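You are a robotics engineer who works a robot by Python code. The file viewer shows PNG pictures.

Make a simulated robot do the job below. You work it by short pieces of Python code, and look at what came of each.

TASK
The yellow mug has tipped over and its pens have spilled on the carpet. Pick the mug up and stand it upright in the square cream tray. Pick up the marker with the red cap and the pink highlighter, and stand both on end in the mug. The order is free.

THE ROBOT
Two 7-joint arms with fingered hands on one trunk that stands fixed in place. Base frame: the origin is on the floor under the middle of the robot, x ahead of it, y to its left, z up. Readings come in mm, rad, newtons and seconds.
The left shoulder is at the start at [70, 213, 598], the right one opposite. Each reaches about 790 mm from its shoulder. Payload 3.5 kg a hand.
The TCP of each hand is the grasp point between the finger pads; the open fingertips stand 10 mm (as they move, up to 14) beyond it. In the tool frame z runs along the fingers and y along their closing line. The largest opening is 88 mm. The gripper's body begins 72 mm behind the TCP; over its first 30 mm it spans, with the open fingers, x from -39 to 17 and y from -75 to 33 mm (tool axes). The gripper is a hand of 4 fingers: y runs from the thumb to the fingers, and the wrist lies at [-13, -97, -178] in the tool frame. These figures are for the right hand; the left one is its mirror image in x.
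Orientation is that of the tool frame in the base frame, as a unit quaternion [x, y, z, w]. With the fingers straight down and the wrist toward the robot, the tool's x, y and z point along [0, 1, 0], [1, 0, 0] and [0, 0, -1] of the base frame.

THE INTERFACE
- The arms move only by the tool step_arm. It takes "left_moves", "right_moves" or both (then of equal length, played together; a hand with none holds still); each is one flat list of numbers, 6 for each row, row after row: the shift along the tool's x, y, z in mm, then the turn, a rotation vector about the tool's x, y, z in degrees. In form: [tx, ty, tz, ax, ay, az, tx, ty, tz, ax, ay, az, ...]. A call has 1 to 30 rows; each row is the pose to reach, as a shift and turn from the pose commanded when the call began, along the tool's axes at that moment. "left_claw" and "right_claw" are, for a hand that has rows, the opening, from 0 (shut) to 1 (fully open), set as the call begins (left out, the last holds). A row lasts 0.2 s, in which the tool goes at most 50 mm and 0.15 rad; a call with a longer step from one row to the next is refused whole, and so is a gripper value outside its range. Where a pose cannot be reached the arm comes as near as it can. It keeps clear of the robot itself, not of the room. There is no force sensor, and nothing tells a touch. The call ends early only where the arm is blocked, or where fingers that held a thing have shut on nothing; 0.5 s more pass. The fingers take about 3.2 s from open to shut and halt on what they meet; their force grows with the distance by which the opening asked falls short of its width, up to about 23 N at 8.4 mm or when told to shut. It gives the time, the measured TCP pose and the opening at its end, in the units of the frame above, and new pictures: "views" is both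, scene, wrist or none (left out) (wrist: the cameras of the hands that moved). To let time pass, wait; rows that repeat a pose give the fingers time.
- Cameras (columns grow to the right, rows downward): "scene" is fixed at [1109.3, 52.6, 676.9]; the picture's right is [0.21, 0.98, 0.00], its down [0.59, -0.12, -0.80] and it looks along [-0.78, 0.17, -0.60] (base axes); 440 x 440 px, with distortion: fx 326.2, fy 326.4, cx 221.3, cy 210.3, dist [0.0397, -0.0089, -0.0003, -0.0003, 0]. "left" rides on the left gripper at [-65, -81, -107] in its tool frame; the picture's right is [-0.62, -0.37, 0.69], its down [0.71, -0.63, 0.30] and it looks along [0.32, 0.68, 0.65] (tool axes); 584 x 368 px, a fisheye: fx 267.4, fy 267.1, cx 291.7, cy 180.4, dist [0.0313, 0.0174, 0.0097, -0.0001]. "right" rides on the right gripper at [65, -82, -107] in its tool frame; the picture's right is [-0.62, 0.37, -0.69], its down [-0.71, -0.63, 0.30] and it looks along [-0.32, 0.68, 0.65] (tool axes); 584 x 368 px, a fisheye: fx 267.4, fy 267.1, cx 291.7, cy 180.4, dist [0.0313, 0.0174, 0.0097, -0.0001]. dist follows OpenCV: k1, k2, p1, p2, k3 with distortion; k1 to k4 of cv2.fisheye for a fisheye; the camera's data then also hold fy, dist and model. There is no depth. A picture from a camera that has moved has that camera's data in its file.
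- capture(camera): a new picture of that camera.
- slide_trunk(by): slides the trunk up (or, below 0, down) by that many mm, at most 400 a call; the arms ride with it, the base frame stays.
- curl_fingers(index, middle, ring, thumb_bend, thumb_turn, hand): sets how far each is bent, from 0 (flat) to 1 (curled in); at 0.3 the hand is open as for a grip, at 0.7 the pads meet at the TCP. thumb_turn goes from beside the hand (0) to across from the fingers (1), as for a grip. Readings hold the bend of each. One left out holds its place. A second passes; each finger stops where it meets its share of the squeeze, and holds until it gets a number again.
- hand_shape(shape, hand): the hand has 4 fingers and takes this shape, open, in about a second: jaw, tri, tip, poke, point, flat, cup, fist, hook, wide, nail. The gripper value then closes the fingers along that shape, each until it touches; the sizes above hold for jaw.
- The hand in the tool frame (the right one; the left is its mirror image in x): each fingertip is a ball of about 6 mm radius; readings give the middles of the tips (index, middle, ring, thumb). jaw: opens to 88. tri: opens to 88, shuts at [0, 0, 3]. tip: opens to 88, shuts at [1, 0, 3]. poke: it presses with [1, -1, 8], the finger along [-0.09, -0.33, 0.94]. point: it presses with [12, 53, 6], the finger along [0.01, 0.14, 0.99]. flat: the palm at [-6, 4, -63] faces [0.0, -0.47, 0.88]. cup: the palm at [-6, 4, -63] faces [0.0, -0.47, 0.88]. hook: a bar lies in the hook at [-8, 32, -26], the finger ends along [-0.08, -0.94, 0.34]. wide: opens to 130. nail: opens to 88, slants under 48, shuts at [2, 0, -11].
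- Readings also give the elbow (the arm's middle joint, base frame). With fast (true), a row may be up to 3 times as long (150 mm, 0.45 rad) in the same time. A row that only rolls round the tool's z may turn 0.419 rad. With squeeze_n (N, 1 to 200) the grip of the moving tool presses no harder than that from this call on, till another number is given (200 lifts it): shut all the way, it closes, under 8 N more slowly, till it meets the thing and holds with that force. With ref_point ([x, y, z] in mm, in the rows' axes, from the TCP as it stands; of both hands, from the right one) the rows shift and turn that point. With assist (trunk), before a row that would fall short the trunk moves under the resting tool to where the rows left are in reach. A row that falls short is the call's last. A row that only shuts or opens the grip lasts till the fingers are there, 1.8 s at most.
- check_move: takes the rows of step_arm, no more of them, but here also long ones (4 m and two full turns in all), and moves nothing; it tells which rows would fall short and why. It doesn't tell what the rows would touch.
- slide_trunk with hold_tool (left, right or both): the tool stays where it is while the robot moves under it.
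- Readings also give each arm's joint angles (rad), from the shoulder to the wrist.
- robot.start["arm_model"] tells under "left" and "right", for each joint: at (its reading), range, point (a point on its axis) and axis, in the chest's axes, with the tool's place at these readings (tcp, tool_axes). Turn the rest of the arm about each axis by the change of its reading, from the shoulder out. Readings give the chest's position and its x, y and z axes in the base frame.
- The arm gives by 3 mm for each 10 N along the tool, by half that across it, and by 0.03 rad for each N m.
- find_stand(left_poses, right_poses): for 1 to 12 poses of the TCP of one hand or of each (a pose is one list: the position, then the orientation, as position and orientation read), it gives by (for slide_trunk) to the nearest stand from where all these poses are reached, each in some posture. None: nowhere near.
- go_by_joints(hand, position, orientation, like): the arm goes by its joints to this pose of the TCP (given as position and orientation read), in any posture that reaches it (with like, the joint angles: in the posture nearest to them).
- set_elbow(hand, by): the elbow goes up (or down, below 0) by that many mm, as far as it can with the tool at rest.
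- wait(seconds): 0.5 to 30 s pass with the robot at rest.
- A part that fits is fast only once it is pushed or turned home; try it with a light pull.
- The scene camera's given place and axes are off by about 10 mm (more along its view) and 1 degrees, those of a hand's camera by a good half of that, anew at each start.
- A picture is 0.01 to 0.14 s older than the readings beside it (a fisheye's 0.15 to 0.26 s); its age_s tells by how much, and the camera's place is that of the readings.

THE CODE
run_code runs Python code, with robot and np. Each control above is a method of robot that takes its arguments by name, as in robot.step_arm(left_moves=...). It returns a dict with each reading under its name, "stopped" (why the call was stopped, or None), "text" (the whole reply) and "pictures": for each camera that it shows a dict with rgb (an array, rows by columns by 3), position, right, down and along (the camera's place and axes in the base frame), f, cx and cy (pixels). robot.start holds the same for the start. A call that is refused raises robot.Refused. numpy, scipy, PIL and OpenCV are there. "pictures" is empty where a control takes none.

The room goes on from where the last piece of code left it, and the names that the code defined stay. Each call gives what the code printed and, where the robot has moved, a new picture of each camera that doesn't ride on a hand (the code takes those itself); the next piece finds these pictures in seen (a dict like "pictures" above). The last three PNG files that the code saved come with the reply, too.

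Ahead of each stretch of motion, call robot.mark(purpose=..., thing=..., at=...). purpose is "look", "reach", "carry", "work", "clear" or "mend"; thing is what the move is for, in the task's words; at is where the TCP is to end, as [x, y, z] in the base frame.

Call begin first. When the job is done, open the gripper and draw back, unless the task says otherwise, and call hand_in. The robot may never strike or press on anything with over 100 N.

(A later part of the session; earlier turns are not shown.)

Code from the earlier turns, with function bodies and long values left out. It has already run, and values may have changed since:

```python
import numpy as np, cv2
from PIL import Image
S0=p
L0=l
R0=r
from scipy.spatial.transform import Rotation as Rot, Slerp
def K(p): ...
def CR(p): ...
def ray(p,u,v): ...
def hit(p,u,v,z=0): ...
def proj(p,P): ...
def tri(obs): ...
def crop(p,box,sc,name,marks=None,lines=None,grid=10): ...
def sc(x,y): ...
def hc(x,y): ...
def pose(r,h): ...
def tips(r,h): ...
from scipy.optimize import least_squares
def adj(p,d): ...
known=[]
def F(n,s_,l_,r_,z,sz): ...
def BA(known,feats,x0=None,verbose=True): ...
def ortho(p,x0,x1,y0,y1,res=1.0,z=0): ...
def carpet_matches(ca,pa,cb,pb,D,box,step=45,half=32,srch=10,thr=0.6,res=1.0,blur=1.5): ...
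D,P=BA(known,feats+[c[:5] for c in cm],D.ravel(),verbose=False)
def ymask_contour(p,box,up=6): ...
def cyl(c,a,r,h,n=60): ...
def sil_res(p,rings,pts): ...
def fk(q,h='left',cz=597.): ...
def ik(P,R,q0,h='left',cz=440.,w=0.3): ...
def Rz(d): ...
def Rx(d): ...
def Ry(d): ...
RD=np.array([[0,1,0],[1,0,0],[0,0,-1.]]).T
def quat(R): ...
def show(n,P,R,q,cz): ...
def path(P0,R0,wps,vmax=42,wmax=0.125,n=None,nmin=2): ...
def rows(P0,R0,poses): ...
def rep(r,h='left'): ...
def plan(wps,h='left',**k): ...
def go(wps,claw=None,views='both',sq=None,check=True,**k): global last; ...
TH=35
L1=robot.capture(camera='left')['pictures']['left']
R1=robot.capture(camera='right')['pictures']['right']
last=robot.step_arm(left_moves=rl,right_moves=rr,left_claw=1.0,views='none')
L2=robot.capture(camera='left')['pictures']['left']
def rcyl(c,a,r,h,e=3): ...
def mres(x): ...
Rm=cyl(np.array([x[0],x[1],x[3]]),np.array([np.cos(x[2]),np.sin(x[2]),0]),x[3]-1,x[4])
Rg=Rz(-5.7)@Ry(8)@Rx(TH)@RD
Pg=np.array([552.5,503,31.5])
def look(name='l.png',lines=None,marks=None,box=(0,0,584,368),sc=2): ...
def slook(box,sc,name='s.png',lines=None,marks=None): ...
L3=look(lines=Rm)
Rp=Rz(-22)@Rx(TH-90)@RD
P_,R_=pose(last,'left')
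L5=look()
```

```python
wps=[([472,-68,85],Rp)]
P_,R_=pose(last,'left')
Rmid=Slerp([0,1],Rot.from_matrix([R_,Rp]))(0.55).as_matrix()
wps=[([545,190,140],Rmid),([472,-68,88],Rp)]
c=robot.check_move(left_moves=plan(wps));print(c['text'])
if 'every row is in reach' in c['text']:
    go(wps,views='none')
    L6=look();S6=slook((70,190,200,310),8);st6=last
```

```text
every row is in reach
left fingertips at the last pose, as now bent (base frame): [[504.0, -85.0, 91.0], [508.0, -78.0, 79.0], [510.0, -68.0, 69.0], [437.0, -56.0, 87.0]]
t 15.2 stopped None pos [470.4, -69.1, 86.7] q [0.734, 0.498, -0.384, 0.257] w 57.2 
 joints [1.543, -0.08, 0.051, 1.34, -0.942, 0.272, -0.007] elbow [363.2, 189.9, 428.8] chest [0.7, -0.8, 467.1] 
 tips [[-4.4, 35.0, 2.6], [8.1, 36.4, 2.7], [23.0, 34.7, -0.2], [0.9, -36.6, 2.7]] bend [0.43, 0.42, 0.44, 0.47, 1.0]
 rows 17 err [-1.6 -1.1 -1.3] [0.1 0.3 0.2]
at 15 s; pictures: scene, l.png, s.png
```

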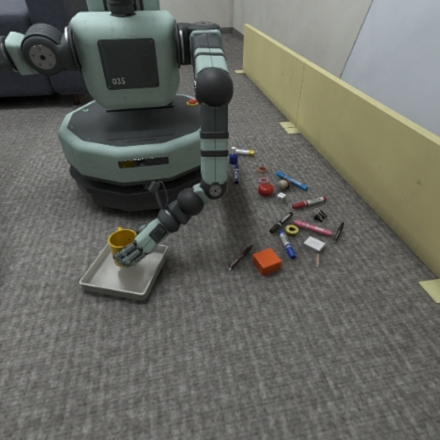

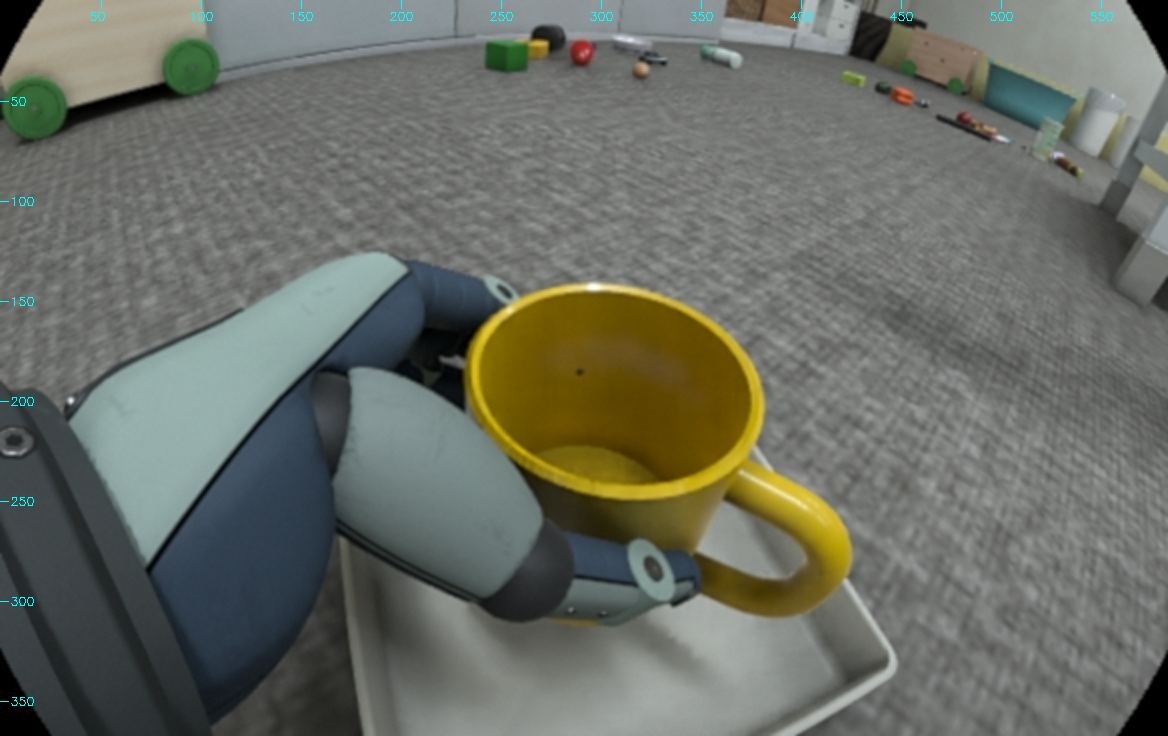

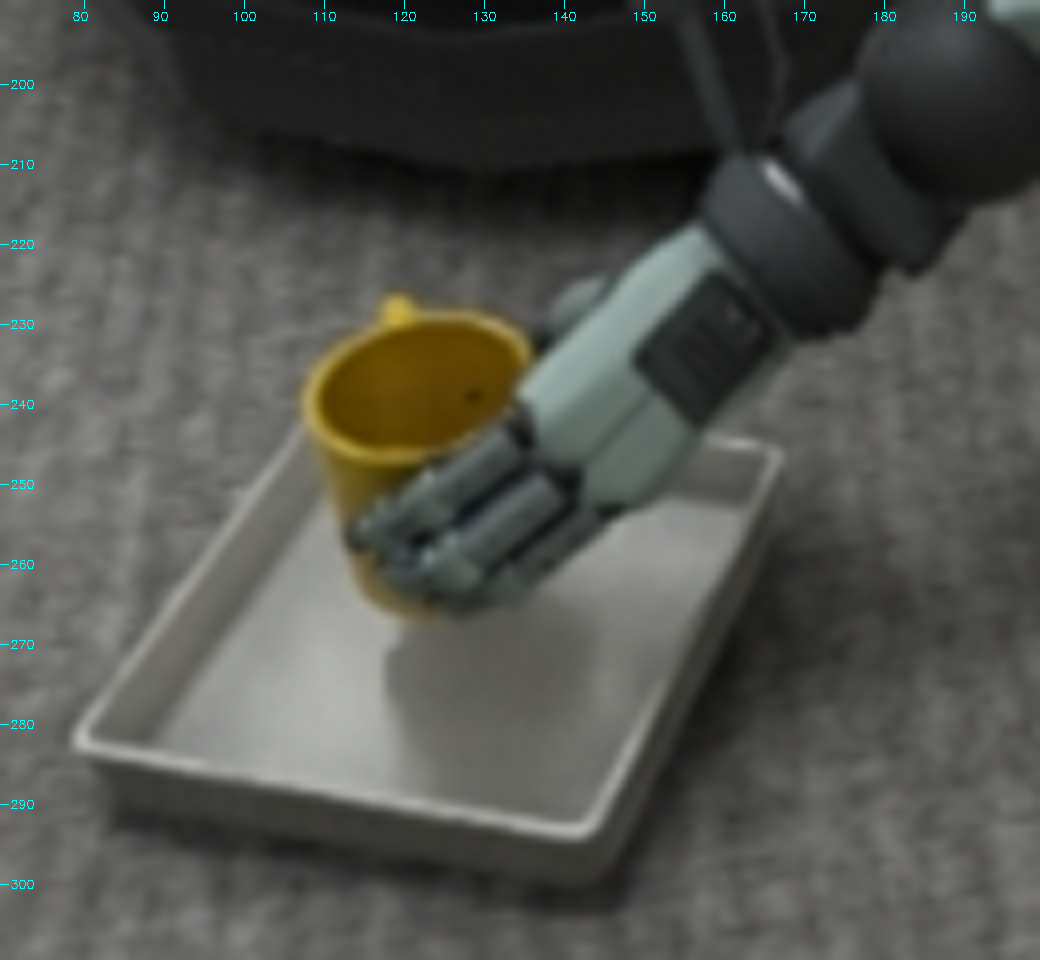

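```python
L6a=adj(L6,D[1]);S6a=adj(S6,D[0])
P_,R_=pose(last,'left')
print(tri([(L6a,*hc(580,372)),(S6a,128.6,239)]))
Rm=cyl(P_+[0,0,-4.5],np.array([0,0,1.]),33,73)
crop(L6a,(220,130,440,325),5,'l.png',lines=Rm)
crop(S6a,(100,220,150,275),16,'s.png',lines=Rm,marks=tips(last,'left'))
print(hit(L6a,447,331,28))
```

```text
(array([475.2, -53.2, 117.9]), [np.float64(2.7264800828136333), np.float64(2.7264800828136164)])
[ 362.  -115.8   28. ]
at 15 s; pictures: l.png, s.png
```

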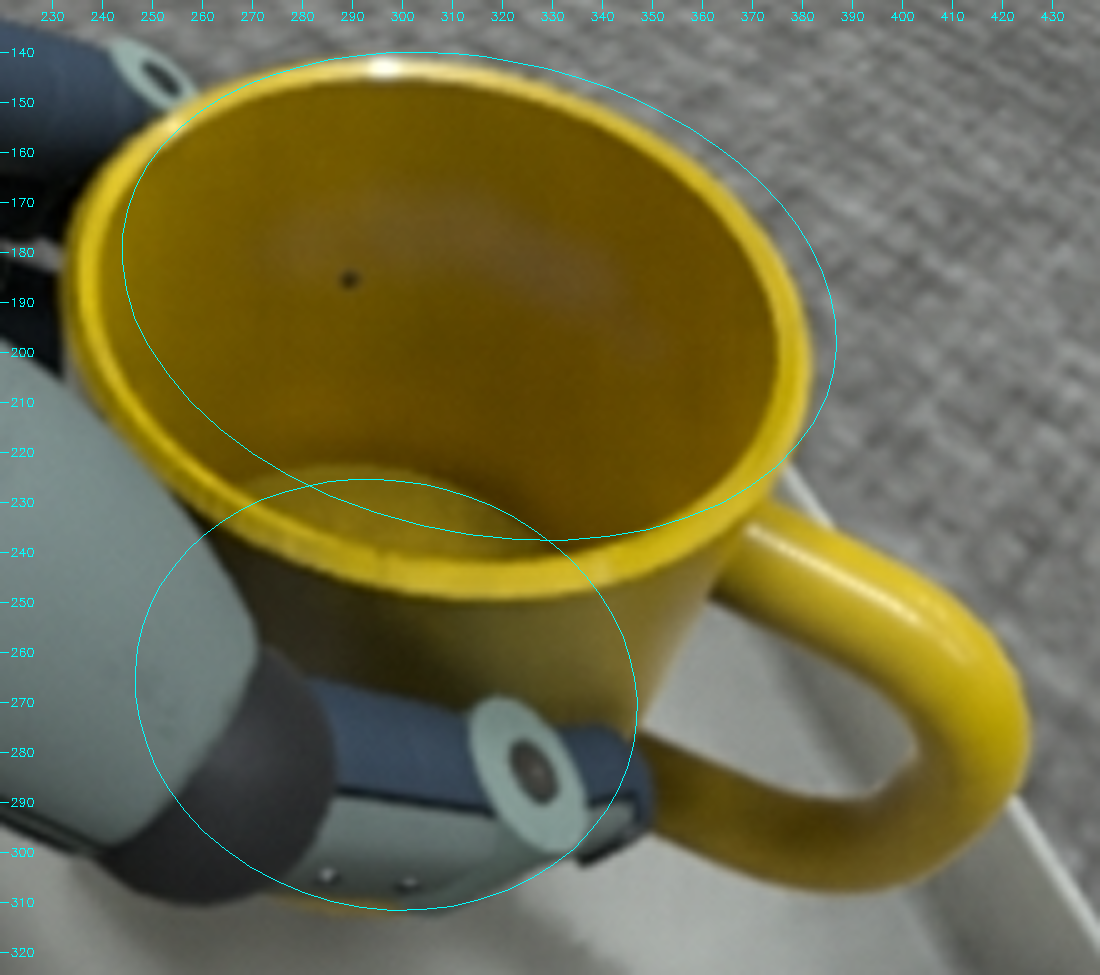

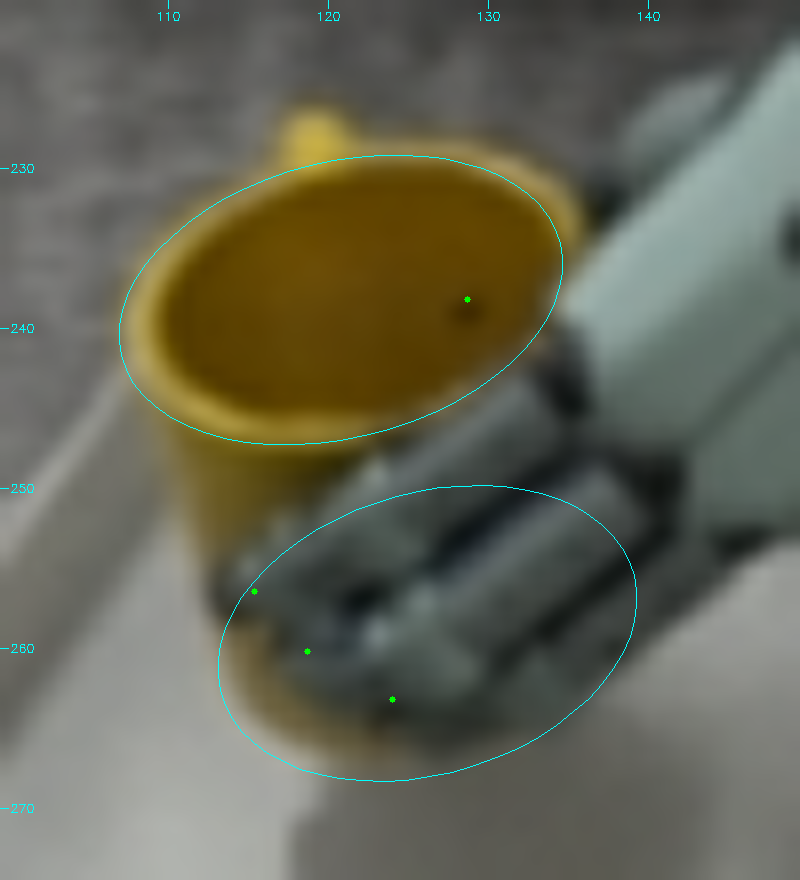

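```python
def cp(pts,o,sc): return np.array(pts,float)/sc-.5+o
inner=cp([(100,270),(112,210),(160,150),(240,103),(310,85),(384,78),(480,90),(580,123),(680,185),(750,265),(778,350),(760,430),(710,495),(620,545),(500,563),(380,555),(270,515),(180,445),(120,360)],[220,130],5)
floor=cp([(240,487),(290,470),(350,465),(420,471),(480,490),(530,515),(570,550)],[220,130],5)
sinner=cp([(155,320),(175,262),(240,210),(320,183),(420,173),(500,182),(555,225),(190,388),(280,415),(370,408)],[100,220],16)
side=cp([(718,580),(690,632),(662,685),(648,712)],[220,130],5)
bot=cp([(300,905),(360,914),(420,912)],[220,130],5)
sside=cp([(150,440),(175,510),(195,565),(222,665),(260,725),(320,758),(390,768)],[100,220],16)
def ringres(p,c,a,r,pts):
    out=[]
    for u,v in pts:
        d=ray(p,u,v);o=p['position'];X=o+d*((c-o)@a)/(d@a);out.append(np.linalg.norm(X-c)-r)
    return np.array(out)
def f(x):
    c=x[:3];a=np.array([x[3],x[4],1]);a/=np.linalg.norm(a)
    body=rcyl(c-a*x[8]/2,a,x[7],x[8],5)
    off=x[9:12]
    return np.r_[ringres(L6a,c,a,x[5],inner)/.3,ringres(L6a,c-a*x[6],a,x[5]-2,floor)/1,ringres(S6a,c+off,a,x[5],sinner)/1,sil_res(L6a,body,np.r_[side,bot])/1,sil_res(S6a,[b+off for b in body],sside)/.5,off/1.5]
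s=least_squares(f,[470,-66,119,.01,.01,30,66,33,72,.1,.1,.1],diff_step=1e-3,x_scale=[1,1,1,.01,.01,1,1,1,1,1,1,1]);x=s.x
print(np.round(x,3).tolist(),s.fun)
mug6=x
```

```text
[470.037, -63.144, 118.363, -0.03, 0.013, 30.281, 60.485, 33.728, 71.289, 0.011, -3.102, 0.503] [-0.1  1.2  0.9  0.8  0.2  0.7 -0.7 -1.3 -1.1  0.3  1.1  0.1  0.1  0.
 -0.8  0.7  0.8 -0.7 -1.  -1.2 -1.3 -1.5 -0.6  0.4  1.9  2.8  0.1  0.8
  0.3 -1.3 -1.7  0.1  0.3 -0.  -1.1 -1.9  0.6  0.2 -0.4 -0.7  0.6  0.4
 -0.1 -1.1 -0.3  0.4  0.5 -0.2 -0.4 -0.5  0.  -2.1  0.3]
at 15 s; pictures: none, as the robot has not moved
```

```python
P_,R_=pose(last,'left')
Rp2=Ry(1.2)@Rx(0.4)@R_
go([([470,-74,42.5],Rp2)],views='none',vmax=13)
L7=look();S7=slook((70,190,200,310),8);st7=last
d=np.abs(L7['rgb'].astype(int)-L6['rgb']).clip(0,255).astype(np.uint8)
Image.fromarray(((L7['rgb'].astype(int)+L6['rgb'])//2).astype(np.uint8)[130:325,220:440]).resize((880,780),Image.BICUBIC).save('d.png')
```

```text
t 16.8 stopped None pos [471.0, -72.0, 44.8] q [0.731, 0.5, -0.39, 0.251] w 57.6 
 joints [1.386, -0.08, 0.061, 1.143, -0.911, 0.223, 0.033] elbow [353.4, 186.9, 386.1] chest [0.6, -0.8, 467.1] 
 tips [[-4.4, 35.0, 2.6], [8.1, 36.4, 2.7], [23.0, 34.7, -0.2], [-1.2, -36.7, 1.7]] bend [0.43, 0.42, 0.44, 0.47, 0.98]
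 rows 6 err [1.  2.  2.3] [-0.2 -0.2 -0.1]
at 17 s; pictures: scene, l.png, s.png, d.png
```

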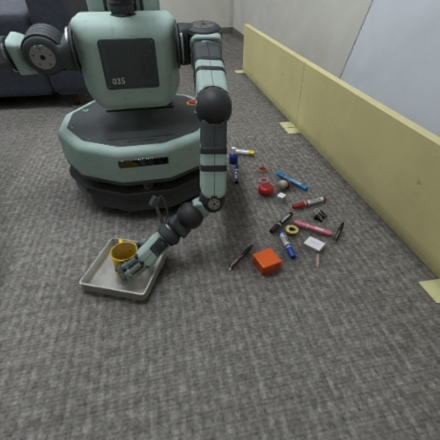

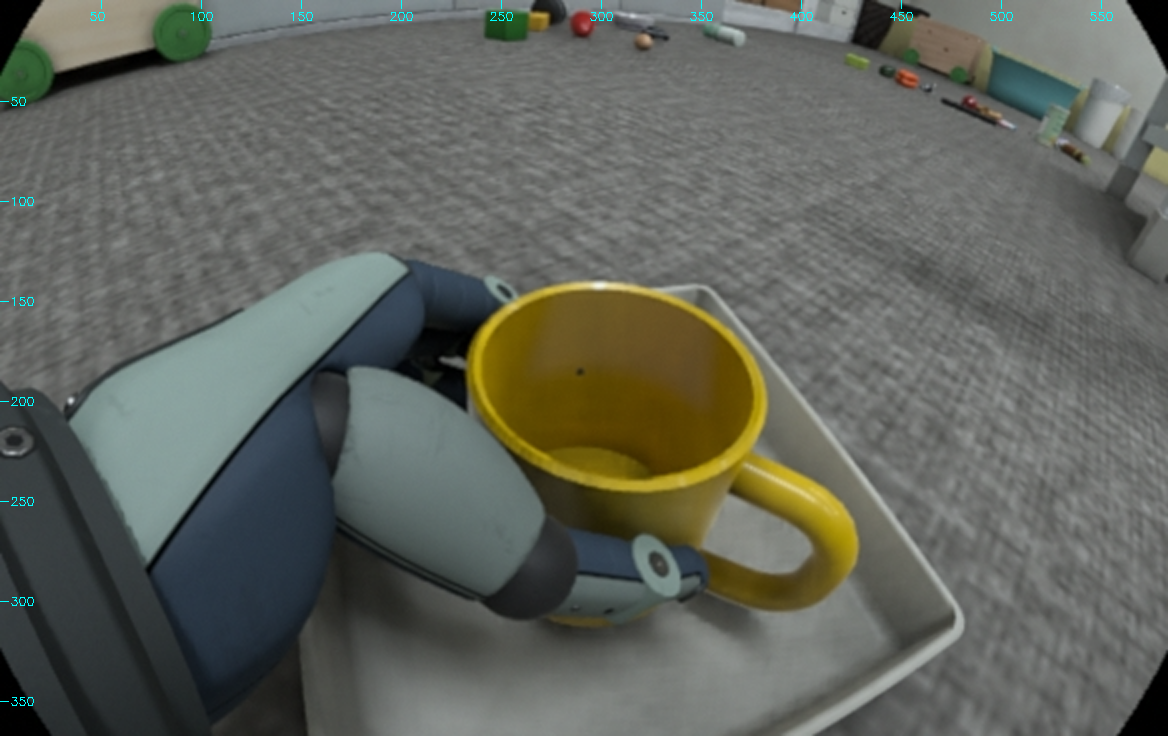

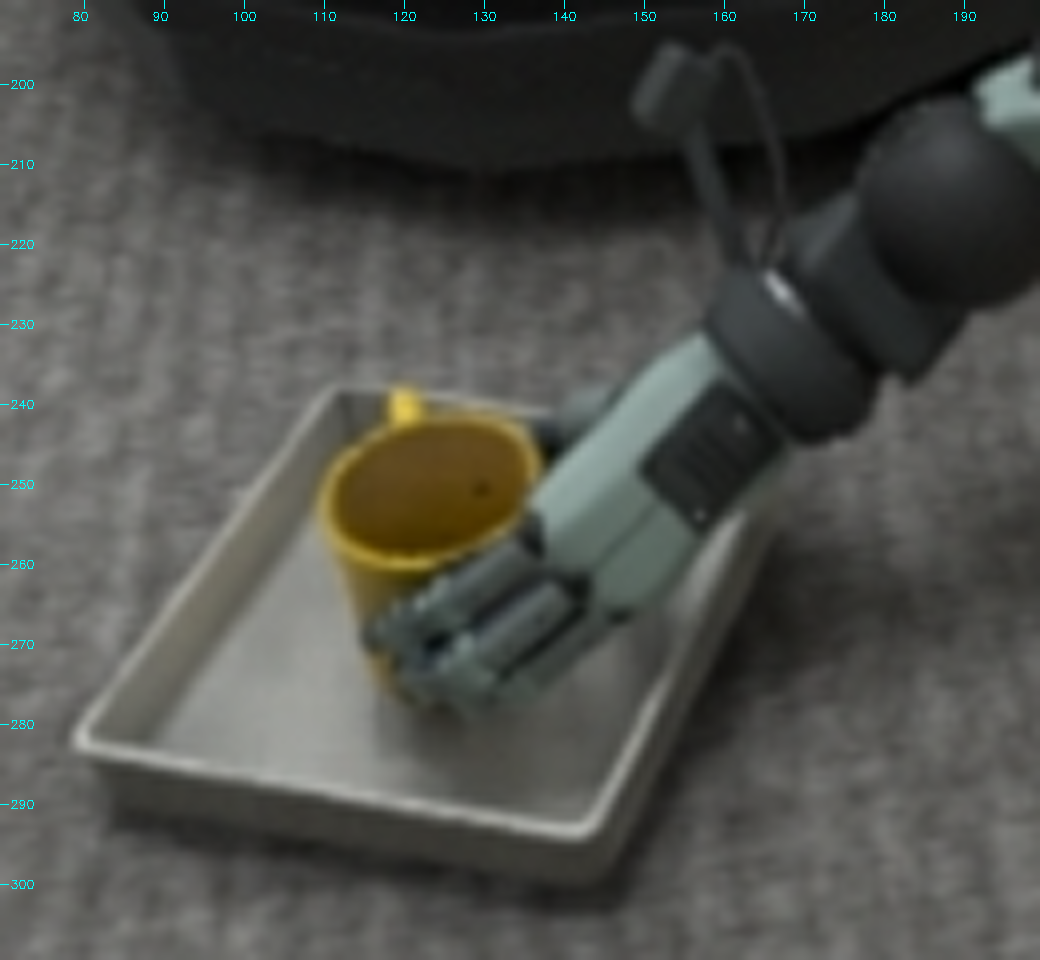

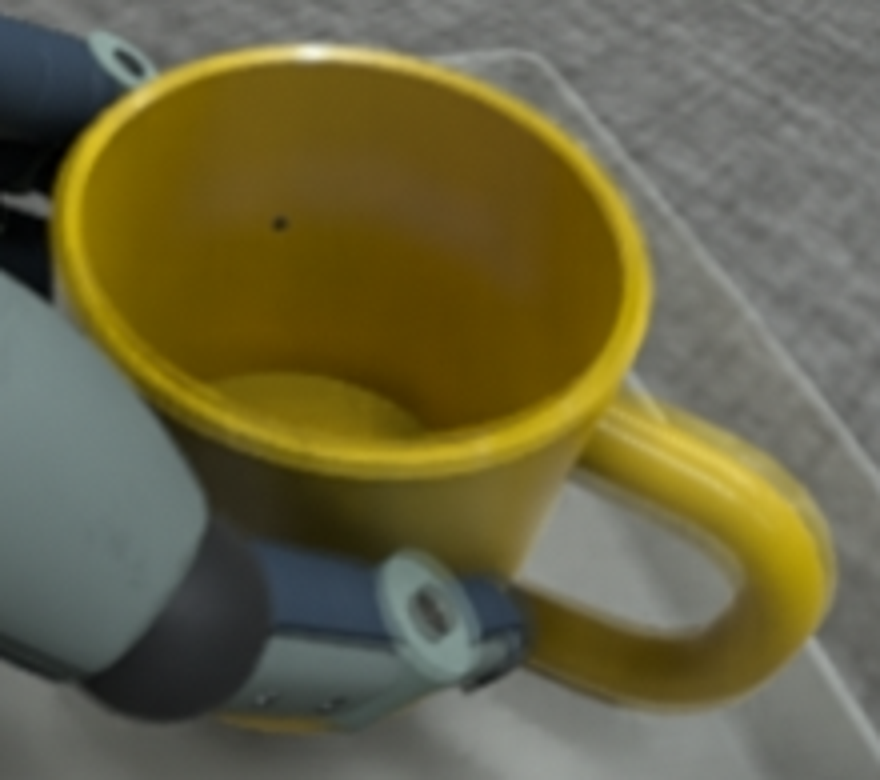

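```python
P_,R_=pose(last,'left')
Pb=P_-R_[:,2]*75+[0,0,35]
robot.mark(purpose='clear',thing='yellow mug',at=Pb.tolist())
rw=[0.]*6*5+plan([(P_-R_[:,2]*40+[0,0,8],R_),(Pb,R_)],vmax=32)
last=robot.step_arm(left_moves=rw,left_claw=1.0);rep(last)
L8=look();S8=slook((70,190,200,310),8);st8=last
```

```text
t 20.5 stopped None pos [496.4, -16.3, 121.3] q [0.732, 0.501, -0.39, 0.249] w 87.9 
 joints [1.646, 0.021, -0.01, 1.375, -1.016, 0.152, 0.021] elbow [365.5, 220.1, 461.0] chest [0.7, -0.7, 467.1] 
 tips [[-4.4, 48.7, 2.6], [9.1, 49.4, 2.9], [22.2, 50.7, 0.1], [0.0, -51.9, 1.3]] bend [0.3, 0.3, 0.3, 0.29, 0.97]
at 20 s; pictures: scene, l.png, s.png
```

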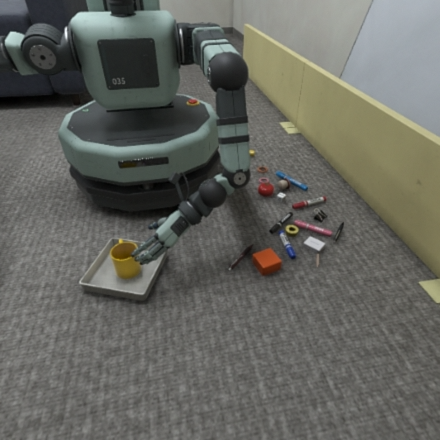

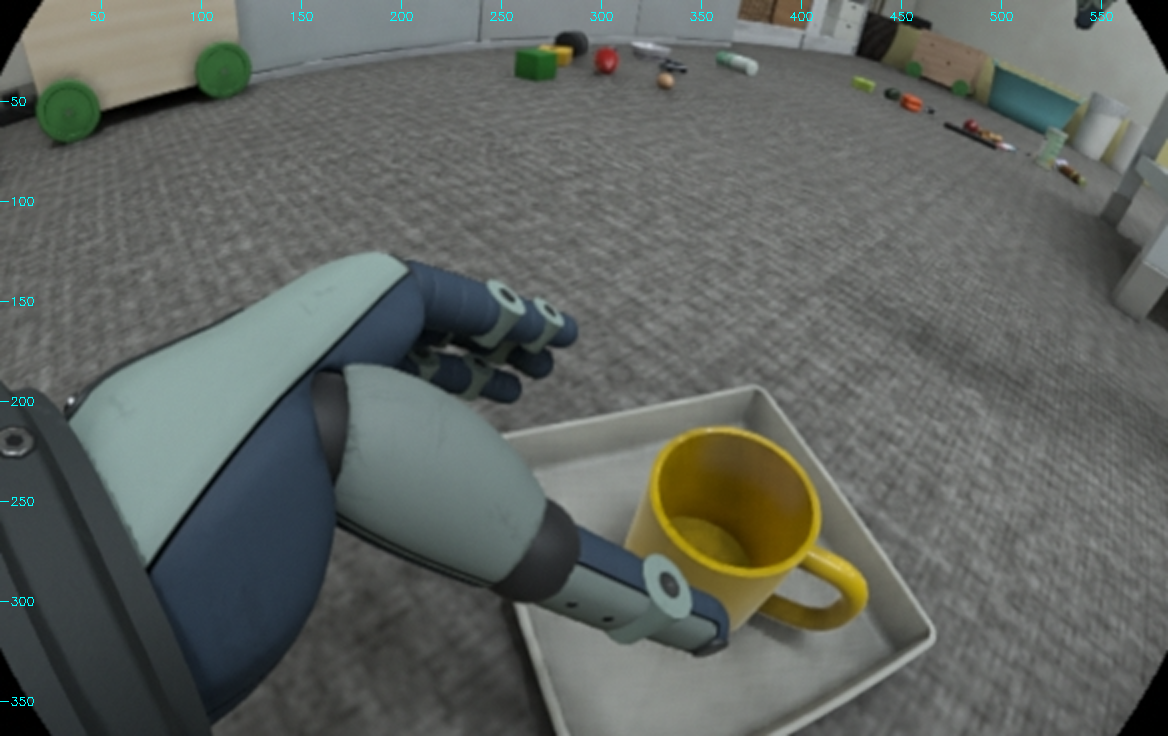

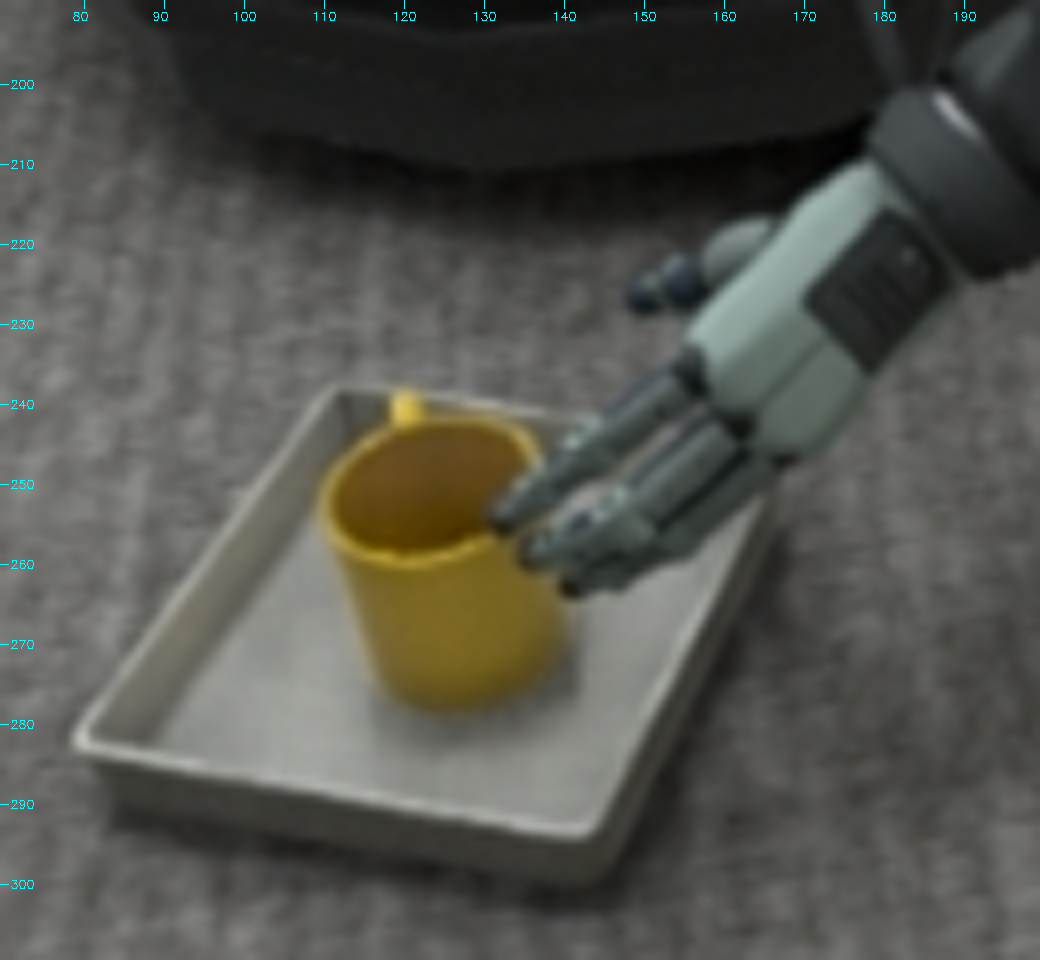

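```python
Rk=Rz(-41)@RD
Pk=np.array([393,453,10.])
robot.mark(purpose='reach',thing='pink highlighter',at=Pk.tolist())
P_,R_=pose(last,'left')
Rmid=Slerp([0,1],Rot.from_matrix([R_,Rk]))(0.6).as_matrix()
wps=[([460,270,135],Rmid),(Pk+[0,0,50],Rk)]
c=robot.check_move(left_moves=plan(wps));print(c['text'])
if 'every row is in reach' in c['text']:
    last=robot.hand_shape(shape='tri',hand='left');rep(last)
    go(wps,claw=0.36,views='none')
    L9=look(marks=np.r_[tips(last,'left'),[[378.5,435.3,9],[452.6,521.4,9]]]);S9=slook((250,170,370,280),8,marks=tips(last,'left'));st9=last
```

```text
every row is in reach
left fingertips at the last pose, as now bent (base frame): [[426.0, 418.0, 58.0], [436.0, 428.0, 57.0], [445.0, 438.0, 60.0], [354.0, 487.0, 59.0]]
t 21.4 stopped None pos [496.4, -16.3, 121.0] q [0.731, 0.501, -0.391, 0.249] w 87.1 
 joints [1.644, 0.021, -0.01, 1.374, -1.016, 0.152, 0.021] elbow [365.5, 220.1, 461.0] chest [0.7, -0.7, 467.1] 
 tips [[-6.9, 48.3, 2.3], [6.9, 49.9, 2.7], [21.5, -6.0, -45.2], [0.0, -51.9, 1.3]] bend [0.31, 0.3, 0.93, 0.3, 0.97]
t 24.8 stopped None pos [394.2, 453.0, 61.1] q [0.91, 0.416, 0.001, 0.002] w 31.9 
 joints [1.67, 0.668, -0.63, 1.349, -1.204, -0.03, -1.171] elbow [292.0, 409.7, 466.5] chest [0.3, -0.1, 467.8] 
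 tips [[-7.4, 21.1, 3.8], [6.5, 22.2, 3.3], [21.0, -5.6, -45.9], [0.1, -22.2, 1.8]] bend [0.56, 0.56, 0.95, 0.55, 1.0]
 rows 15 err [1.2 0.  1.1] [-0.2 -0.2  0.1]
at 25 s; pictures: scene, l.png, s.png
```

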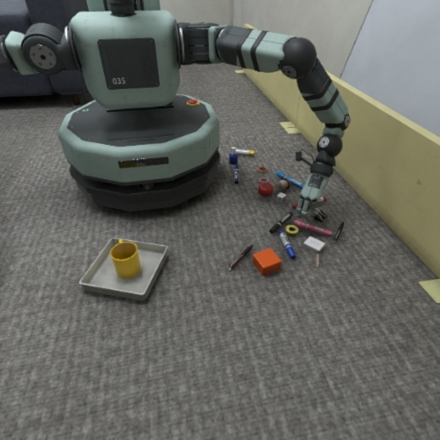

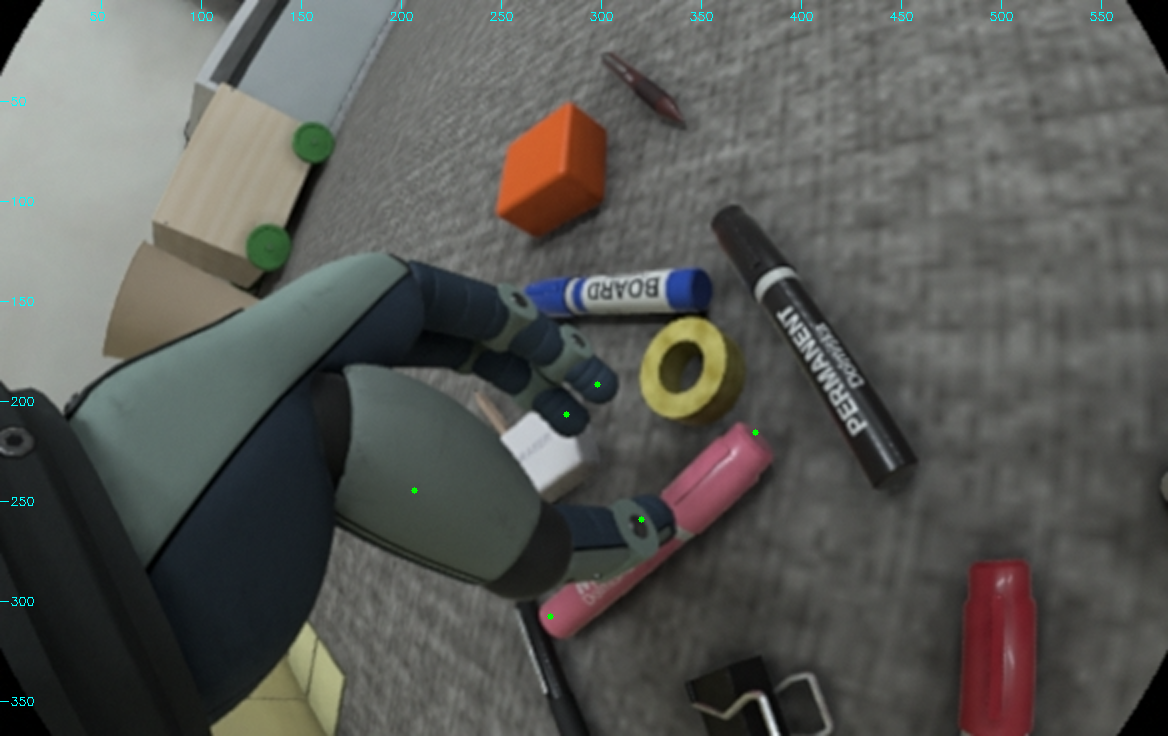

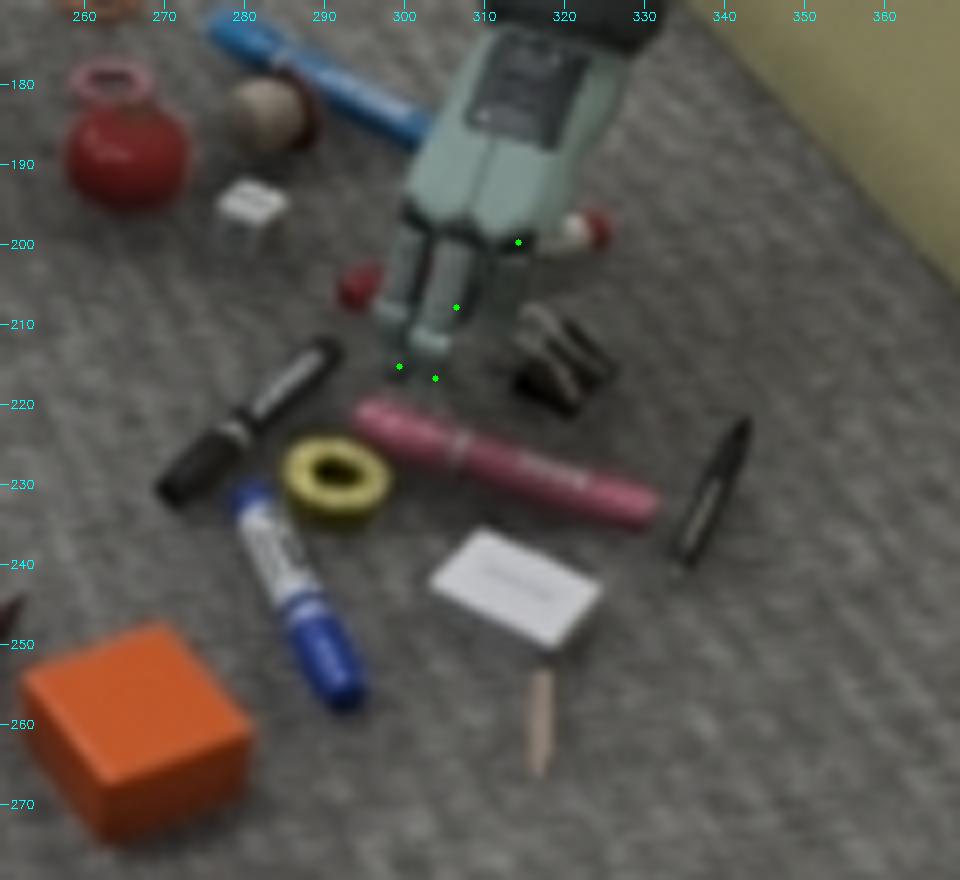

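```python
def tortho(p,r,z,box=(-70,130,-70,90),s=5,name='o.png',circ=[]):
    P,R=pose(r,'left');ex=R[:,0]*[1,1,0];ex/=np.linalg.norm(ex);ey=np.cross([0,0,-1],ex)
    xs=np.arange(box[0],box[1],1/s);ys=np.arange(box[2],box[3],1/s)
    X,Y=np.meshgrid(xs,ys);W=np.array([P[0],P[1],z])+X.reshape(-1,1)*ex+Y.reshape(-1,1)*ey
    uv=proj(p,W).astype(np.float32).reshape(*X.shape,2);im=cv2.remap(p['rgb'],uv[...,0],uv[...,1],cv2.INTER_CUBIC).copy()
    f=lambda x,y:(int((x-box[0])*s),int((y-box[2])*s))
    for x in range(box[0],box[1],10):
        for y in range(box[2],box[3],10): cv2.circle(im,f(x,y),1,(0,255,255),-1)
        cv2.putText(im,str(x),(f(x,0)[0]-10,12),0,.4,(0,255,255))
    for y in range(box[2],box[3],10): cv2.putText(im,str(y),(2,f(0,y)[1]+4),0,.4,(0,255,255))
    for i in (0,1,3):
        t=r['left_fingertips'][i];cv2.circle(im,f(t[0],t[1]),6*s,(0,255,0),1)
    Image.fromarray(im).save(name)
L9a=adj(L9,D[1])
tortho(L9a,last,8)
for a,pa,b,pb in [(0,S0,1,L9),(1,L0,1,L9),(1,L1,1,L9)]:
    m=carpet_matches(a,pa,b,pb,D,(200,600,200,600),step=20,half=22)
    print(len(m),np.mean([x[5] for x in m],0),np.mean([x[6] for x in m],0),np.std([x[6] for x in m],0))
crop(L9a,(255,150,400,330),6,'l.png')
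```

```text
36 [342.4 319.7   0. ] [-2.2  4.8  0. ] [0.8 0.5 0. ]
45 [360.9 320.9   0. ] [-2.   4.7  0. ] [0.9 0.8 0. ]
44 [357.5 315.3   0. ] [-1.4  4.   0. ] [0.6 0.4 0. ]
at 25 s; pictures: o.png, l.png
```

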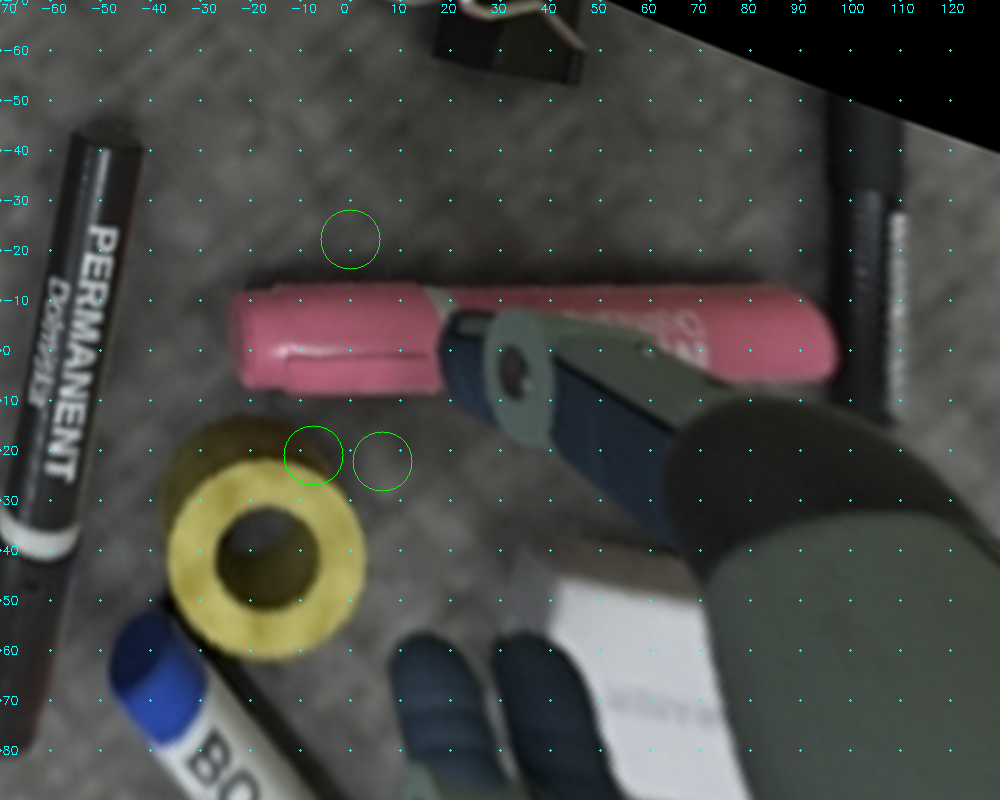

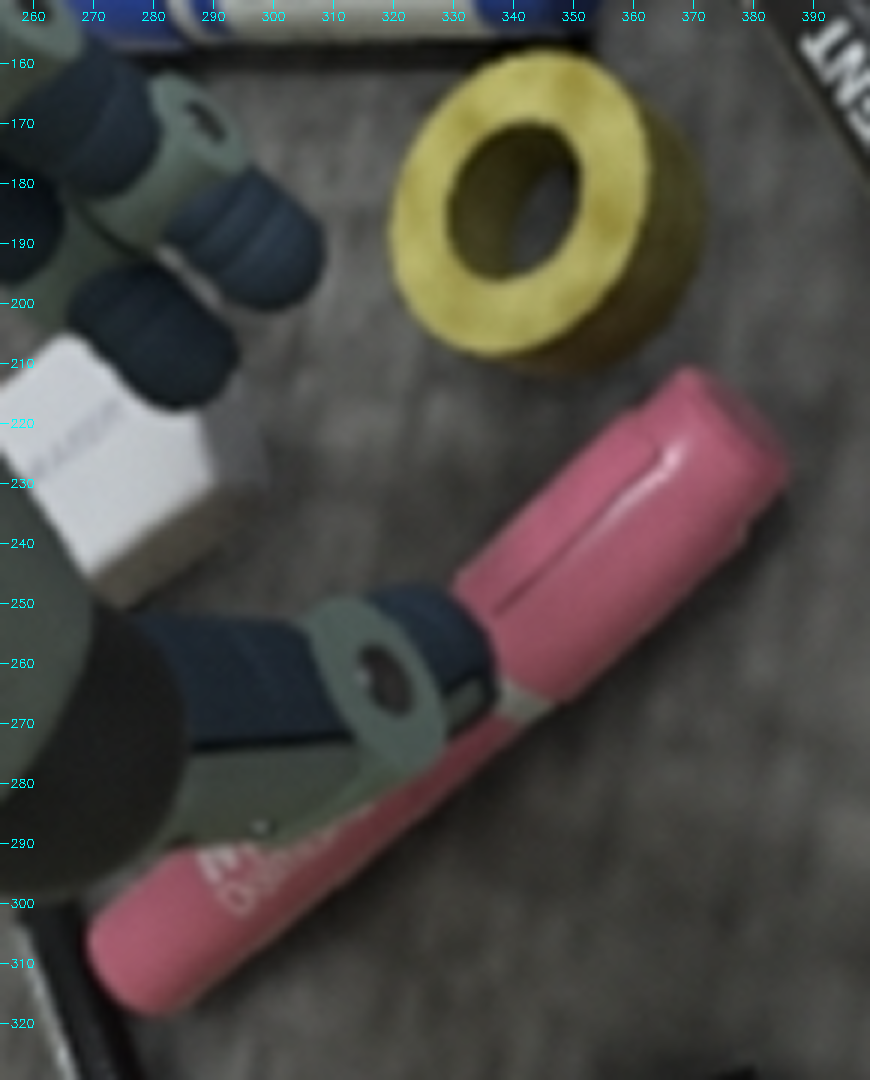

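```python
views={'S':(0,S0),'R0':(2,R0),'R1':(2,R1),'L0':(1,L0),'L1':(1,L1),'L2':(1,L2),'L3':(1,L3),'L5':(1,L5),'L8':(1,L8),'L9':(1,L9)}
pairs=[('S','R0'),('S','R1'),('S','L0'),('S','L1'),('L0','L1'),('L0','R0'),('L1','R1'),('L0','L2'),('L1','L2'),('S','L2'),('L2','L3'),('L2','L5'),('S','L5'),('L1','L9'),('S','L9'),('R1','L9'),('S','L8'),('R1','L8')]
MM={}
def addpair(a,b,box=(150,900,-400,700)):
    m=carpet_matches(*views[a],*views[b],D,box,step=30,half=25,thr=0.65)
    m=m[::max(1,len(m)//40)]
    if len(m)<3: print(a,b,'none');return
    def cam(p,uv): return np.linalg.solve(CR(p),ray(p,*uv))
    MM[a,b]=(np.array([cam(views[a][1],x[1][0][2]) for x in m]),np.array([cam(views[b][1],x[1][1][2]) for x in m]))
for a,b in pairs: addpair(a,b)
kn=[('S',X,uv,sg) for c,p,X,uv,sg in known if c==0]
kt=[(c,p,X,uv,sg) for c,p,X,uv,sg in known if c>0]
T9=tips(st9,'left');kt+=[(1,L9,T9[0],(299.3,191.7),1.5),(1,L9,T9[1],(284.5,208.3),1.5)]
def solve():
    names=list(views)
    def cams(x):
        Dd=x[:18].reshape(3,6);E=x[19:].reshape(-1,6)
        return Dd,E,{n:adj(views[n][1],Dd[views[n][0]]+(E[i] if n!='S' else 0)) for i,n in enumerate(names)}
    def res(x):
        Dd,E,C=cams(x);z=x[18]
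        r=[Dd[0]/[8,8,14,1,1,1],Dd[1]/[4,4,6,.5,.5,.5],Dd[2]/[4,4,6,.5,.5,.5],[z/3],(E/[1,1,1,.15,.15,.15]).ravel()]
        def H(c,d):
            w=d@CR(c).T;o=c['position'];return o+w*((z-o[2])/w[:,2:3])
        for (a,b),(da,db) in MM.items(): r.append((H(C[a],da)-H(C[b],db))[:,:2].ravel()/0.8)
        for n,X,uv,sg in kn: r.append((proj(C[n],X)[0]-uv)/sg)
        for c,p,X,uv,sg in kt: r.append((proj(adj(p,Dd[c]),X)[0]-uv)/sg)
        return np.concatenate(r)
    s=least_squares(res,np.r_[D.ravel(),0,np.zeros(6*len(names))],loss='soft_l1')
    Dd,E,C=cams(s.x);cov=np.linalg.inv(s.jac.T@s.jac)
    print(np.round(Dd,2).tolist(),'floor',s.x[18],np.sqrt(cov[18,18]),'rms',s.fun.std());
    for n,e in zip(names,E): print(n,np.round(e,2).tolist())
    return Dd,C
D2,C=solve()
```

```text
[[6.15, 11.12, 10.3, -0.48, -0.67, -0.11], [-2.01, 3.21, 4.43, -0.43, -0.29, 0.25], [2.32, -4.42, -0.52, 0.22, -0.3, -0.23]] floor 0.7389989334242866 0.8495841666775662 rms 0.33208607719087174
S [0.0, 0.0, 0.0, 0.0, 0.0, 0.0]
R0 [0.64, -0.35, -0.21, -0.03, -0.05, 0.06]
R1 [-1.49, 0.31, -0.01, 0.04, 0.01, -0.08]
L0 [-0.08, 0.82, 0.34, 0.06, 0.01, 0.04]
L1 [-0.7, -0.41, -0.95, -0.03, 0.01, 0.01]
L2 [0.28, -0.51, 1.13, 0.13, 0.1, -0.06]
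L3 [0.49, -1.26, -0.44, 0.08, 0.08, -0.0]
L5 [2.96, -0.2, 2.73, -0.2, -0.24, 0.35]
L8 [2.06, -0.05, -0.68, 0.08, -0.09, -0.08]
L9 [-2.17, -2.39, -0.27, -0.02, 0.08, -0.05]
at 25 s; pictures: none, as the robot has not moved
```

```python
D=D2
L9a=adj(L9,D[1]);P_,R_=pose(last,'left')
def axis_from_edges(p,e1,e2,z):
    # plane through camera bisecting the two silhouette edges, cut at height z
    n1=np.cross(ray(p,*e1[0]),ray(p,*e1[1]));n2=np.cross(ray(p,*e2[0]),ray(p,*e2[1]));n1/=np.linalg.norm(n1);n2/=np.linalg.norm(n2)
    return n1,n2
for uv in cp([(735,420),(140,965)],[255,150],6): print(R_.T@(hit(L9a,*uv,9)-P_))
print('tape',R_.T@(hit(L9a,*cp([(515,200)],[255,150],6)[0],14)-P_))
yc=np.mean([(R_.T@(hit(L9a,*uv,9)-P_))[1] for uv in cp([(620,412),(745,540),(455,580),(565,700)],[255,150],6)]);print(yc)
T=P_+R_@[3,yc-1,0];T[2]=10.5
go([(T,Rk)],claw=0.315,views='none',vmax=18)
L10=look(box=(200,110,440,350),sc=4);S10=slook((260,185,350,265),10,marks=tips(last,'left'));st10=last
tortho(adj(L10,D[1]),last,9)
```

```text
[-22.8  -2.   52.1]
[87.6 -4.7 52.1]
tape [-19.1  37.4  47.3]
-2.4840559484131965
t 26.4 stopped None pos [391.8, 458.0, 9.8] q [0.909, 0.416, 0.002, -0.003] w 28.2 
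 joints [1.466, 0.717, -0.468, 1.157, -1.155, -0.014, -1.131] elbow [282.1, 415.6, 420.2] chest [0.3, -0.1, 467.8] 
 tips [[-7.2, 18.9, 3.5], [7.2, 20.3, 3.4], [21.0, -5.6, -45.9], [-0.6, -19.8, 1.1]] bend [0.58, 0.58, 0.95, 0.57, 1.0]
 rows 6 err [-1.7  0.5 -0.7] [ 0.4 -0.1  0.2]
at 26 s; pictures: scene, l.png, s.png, o.png
```

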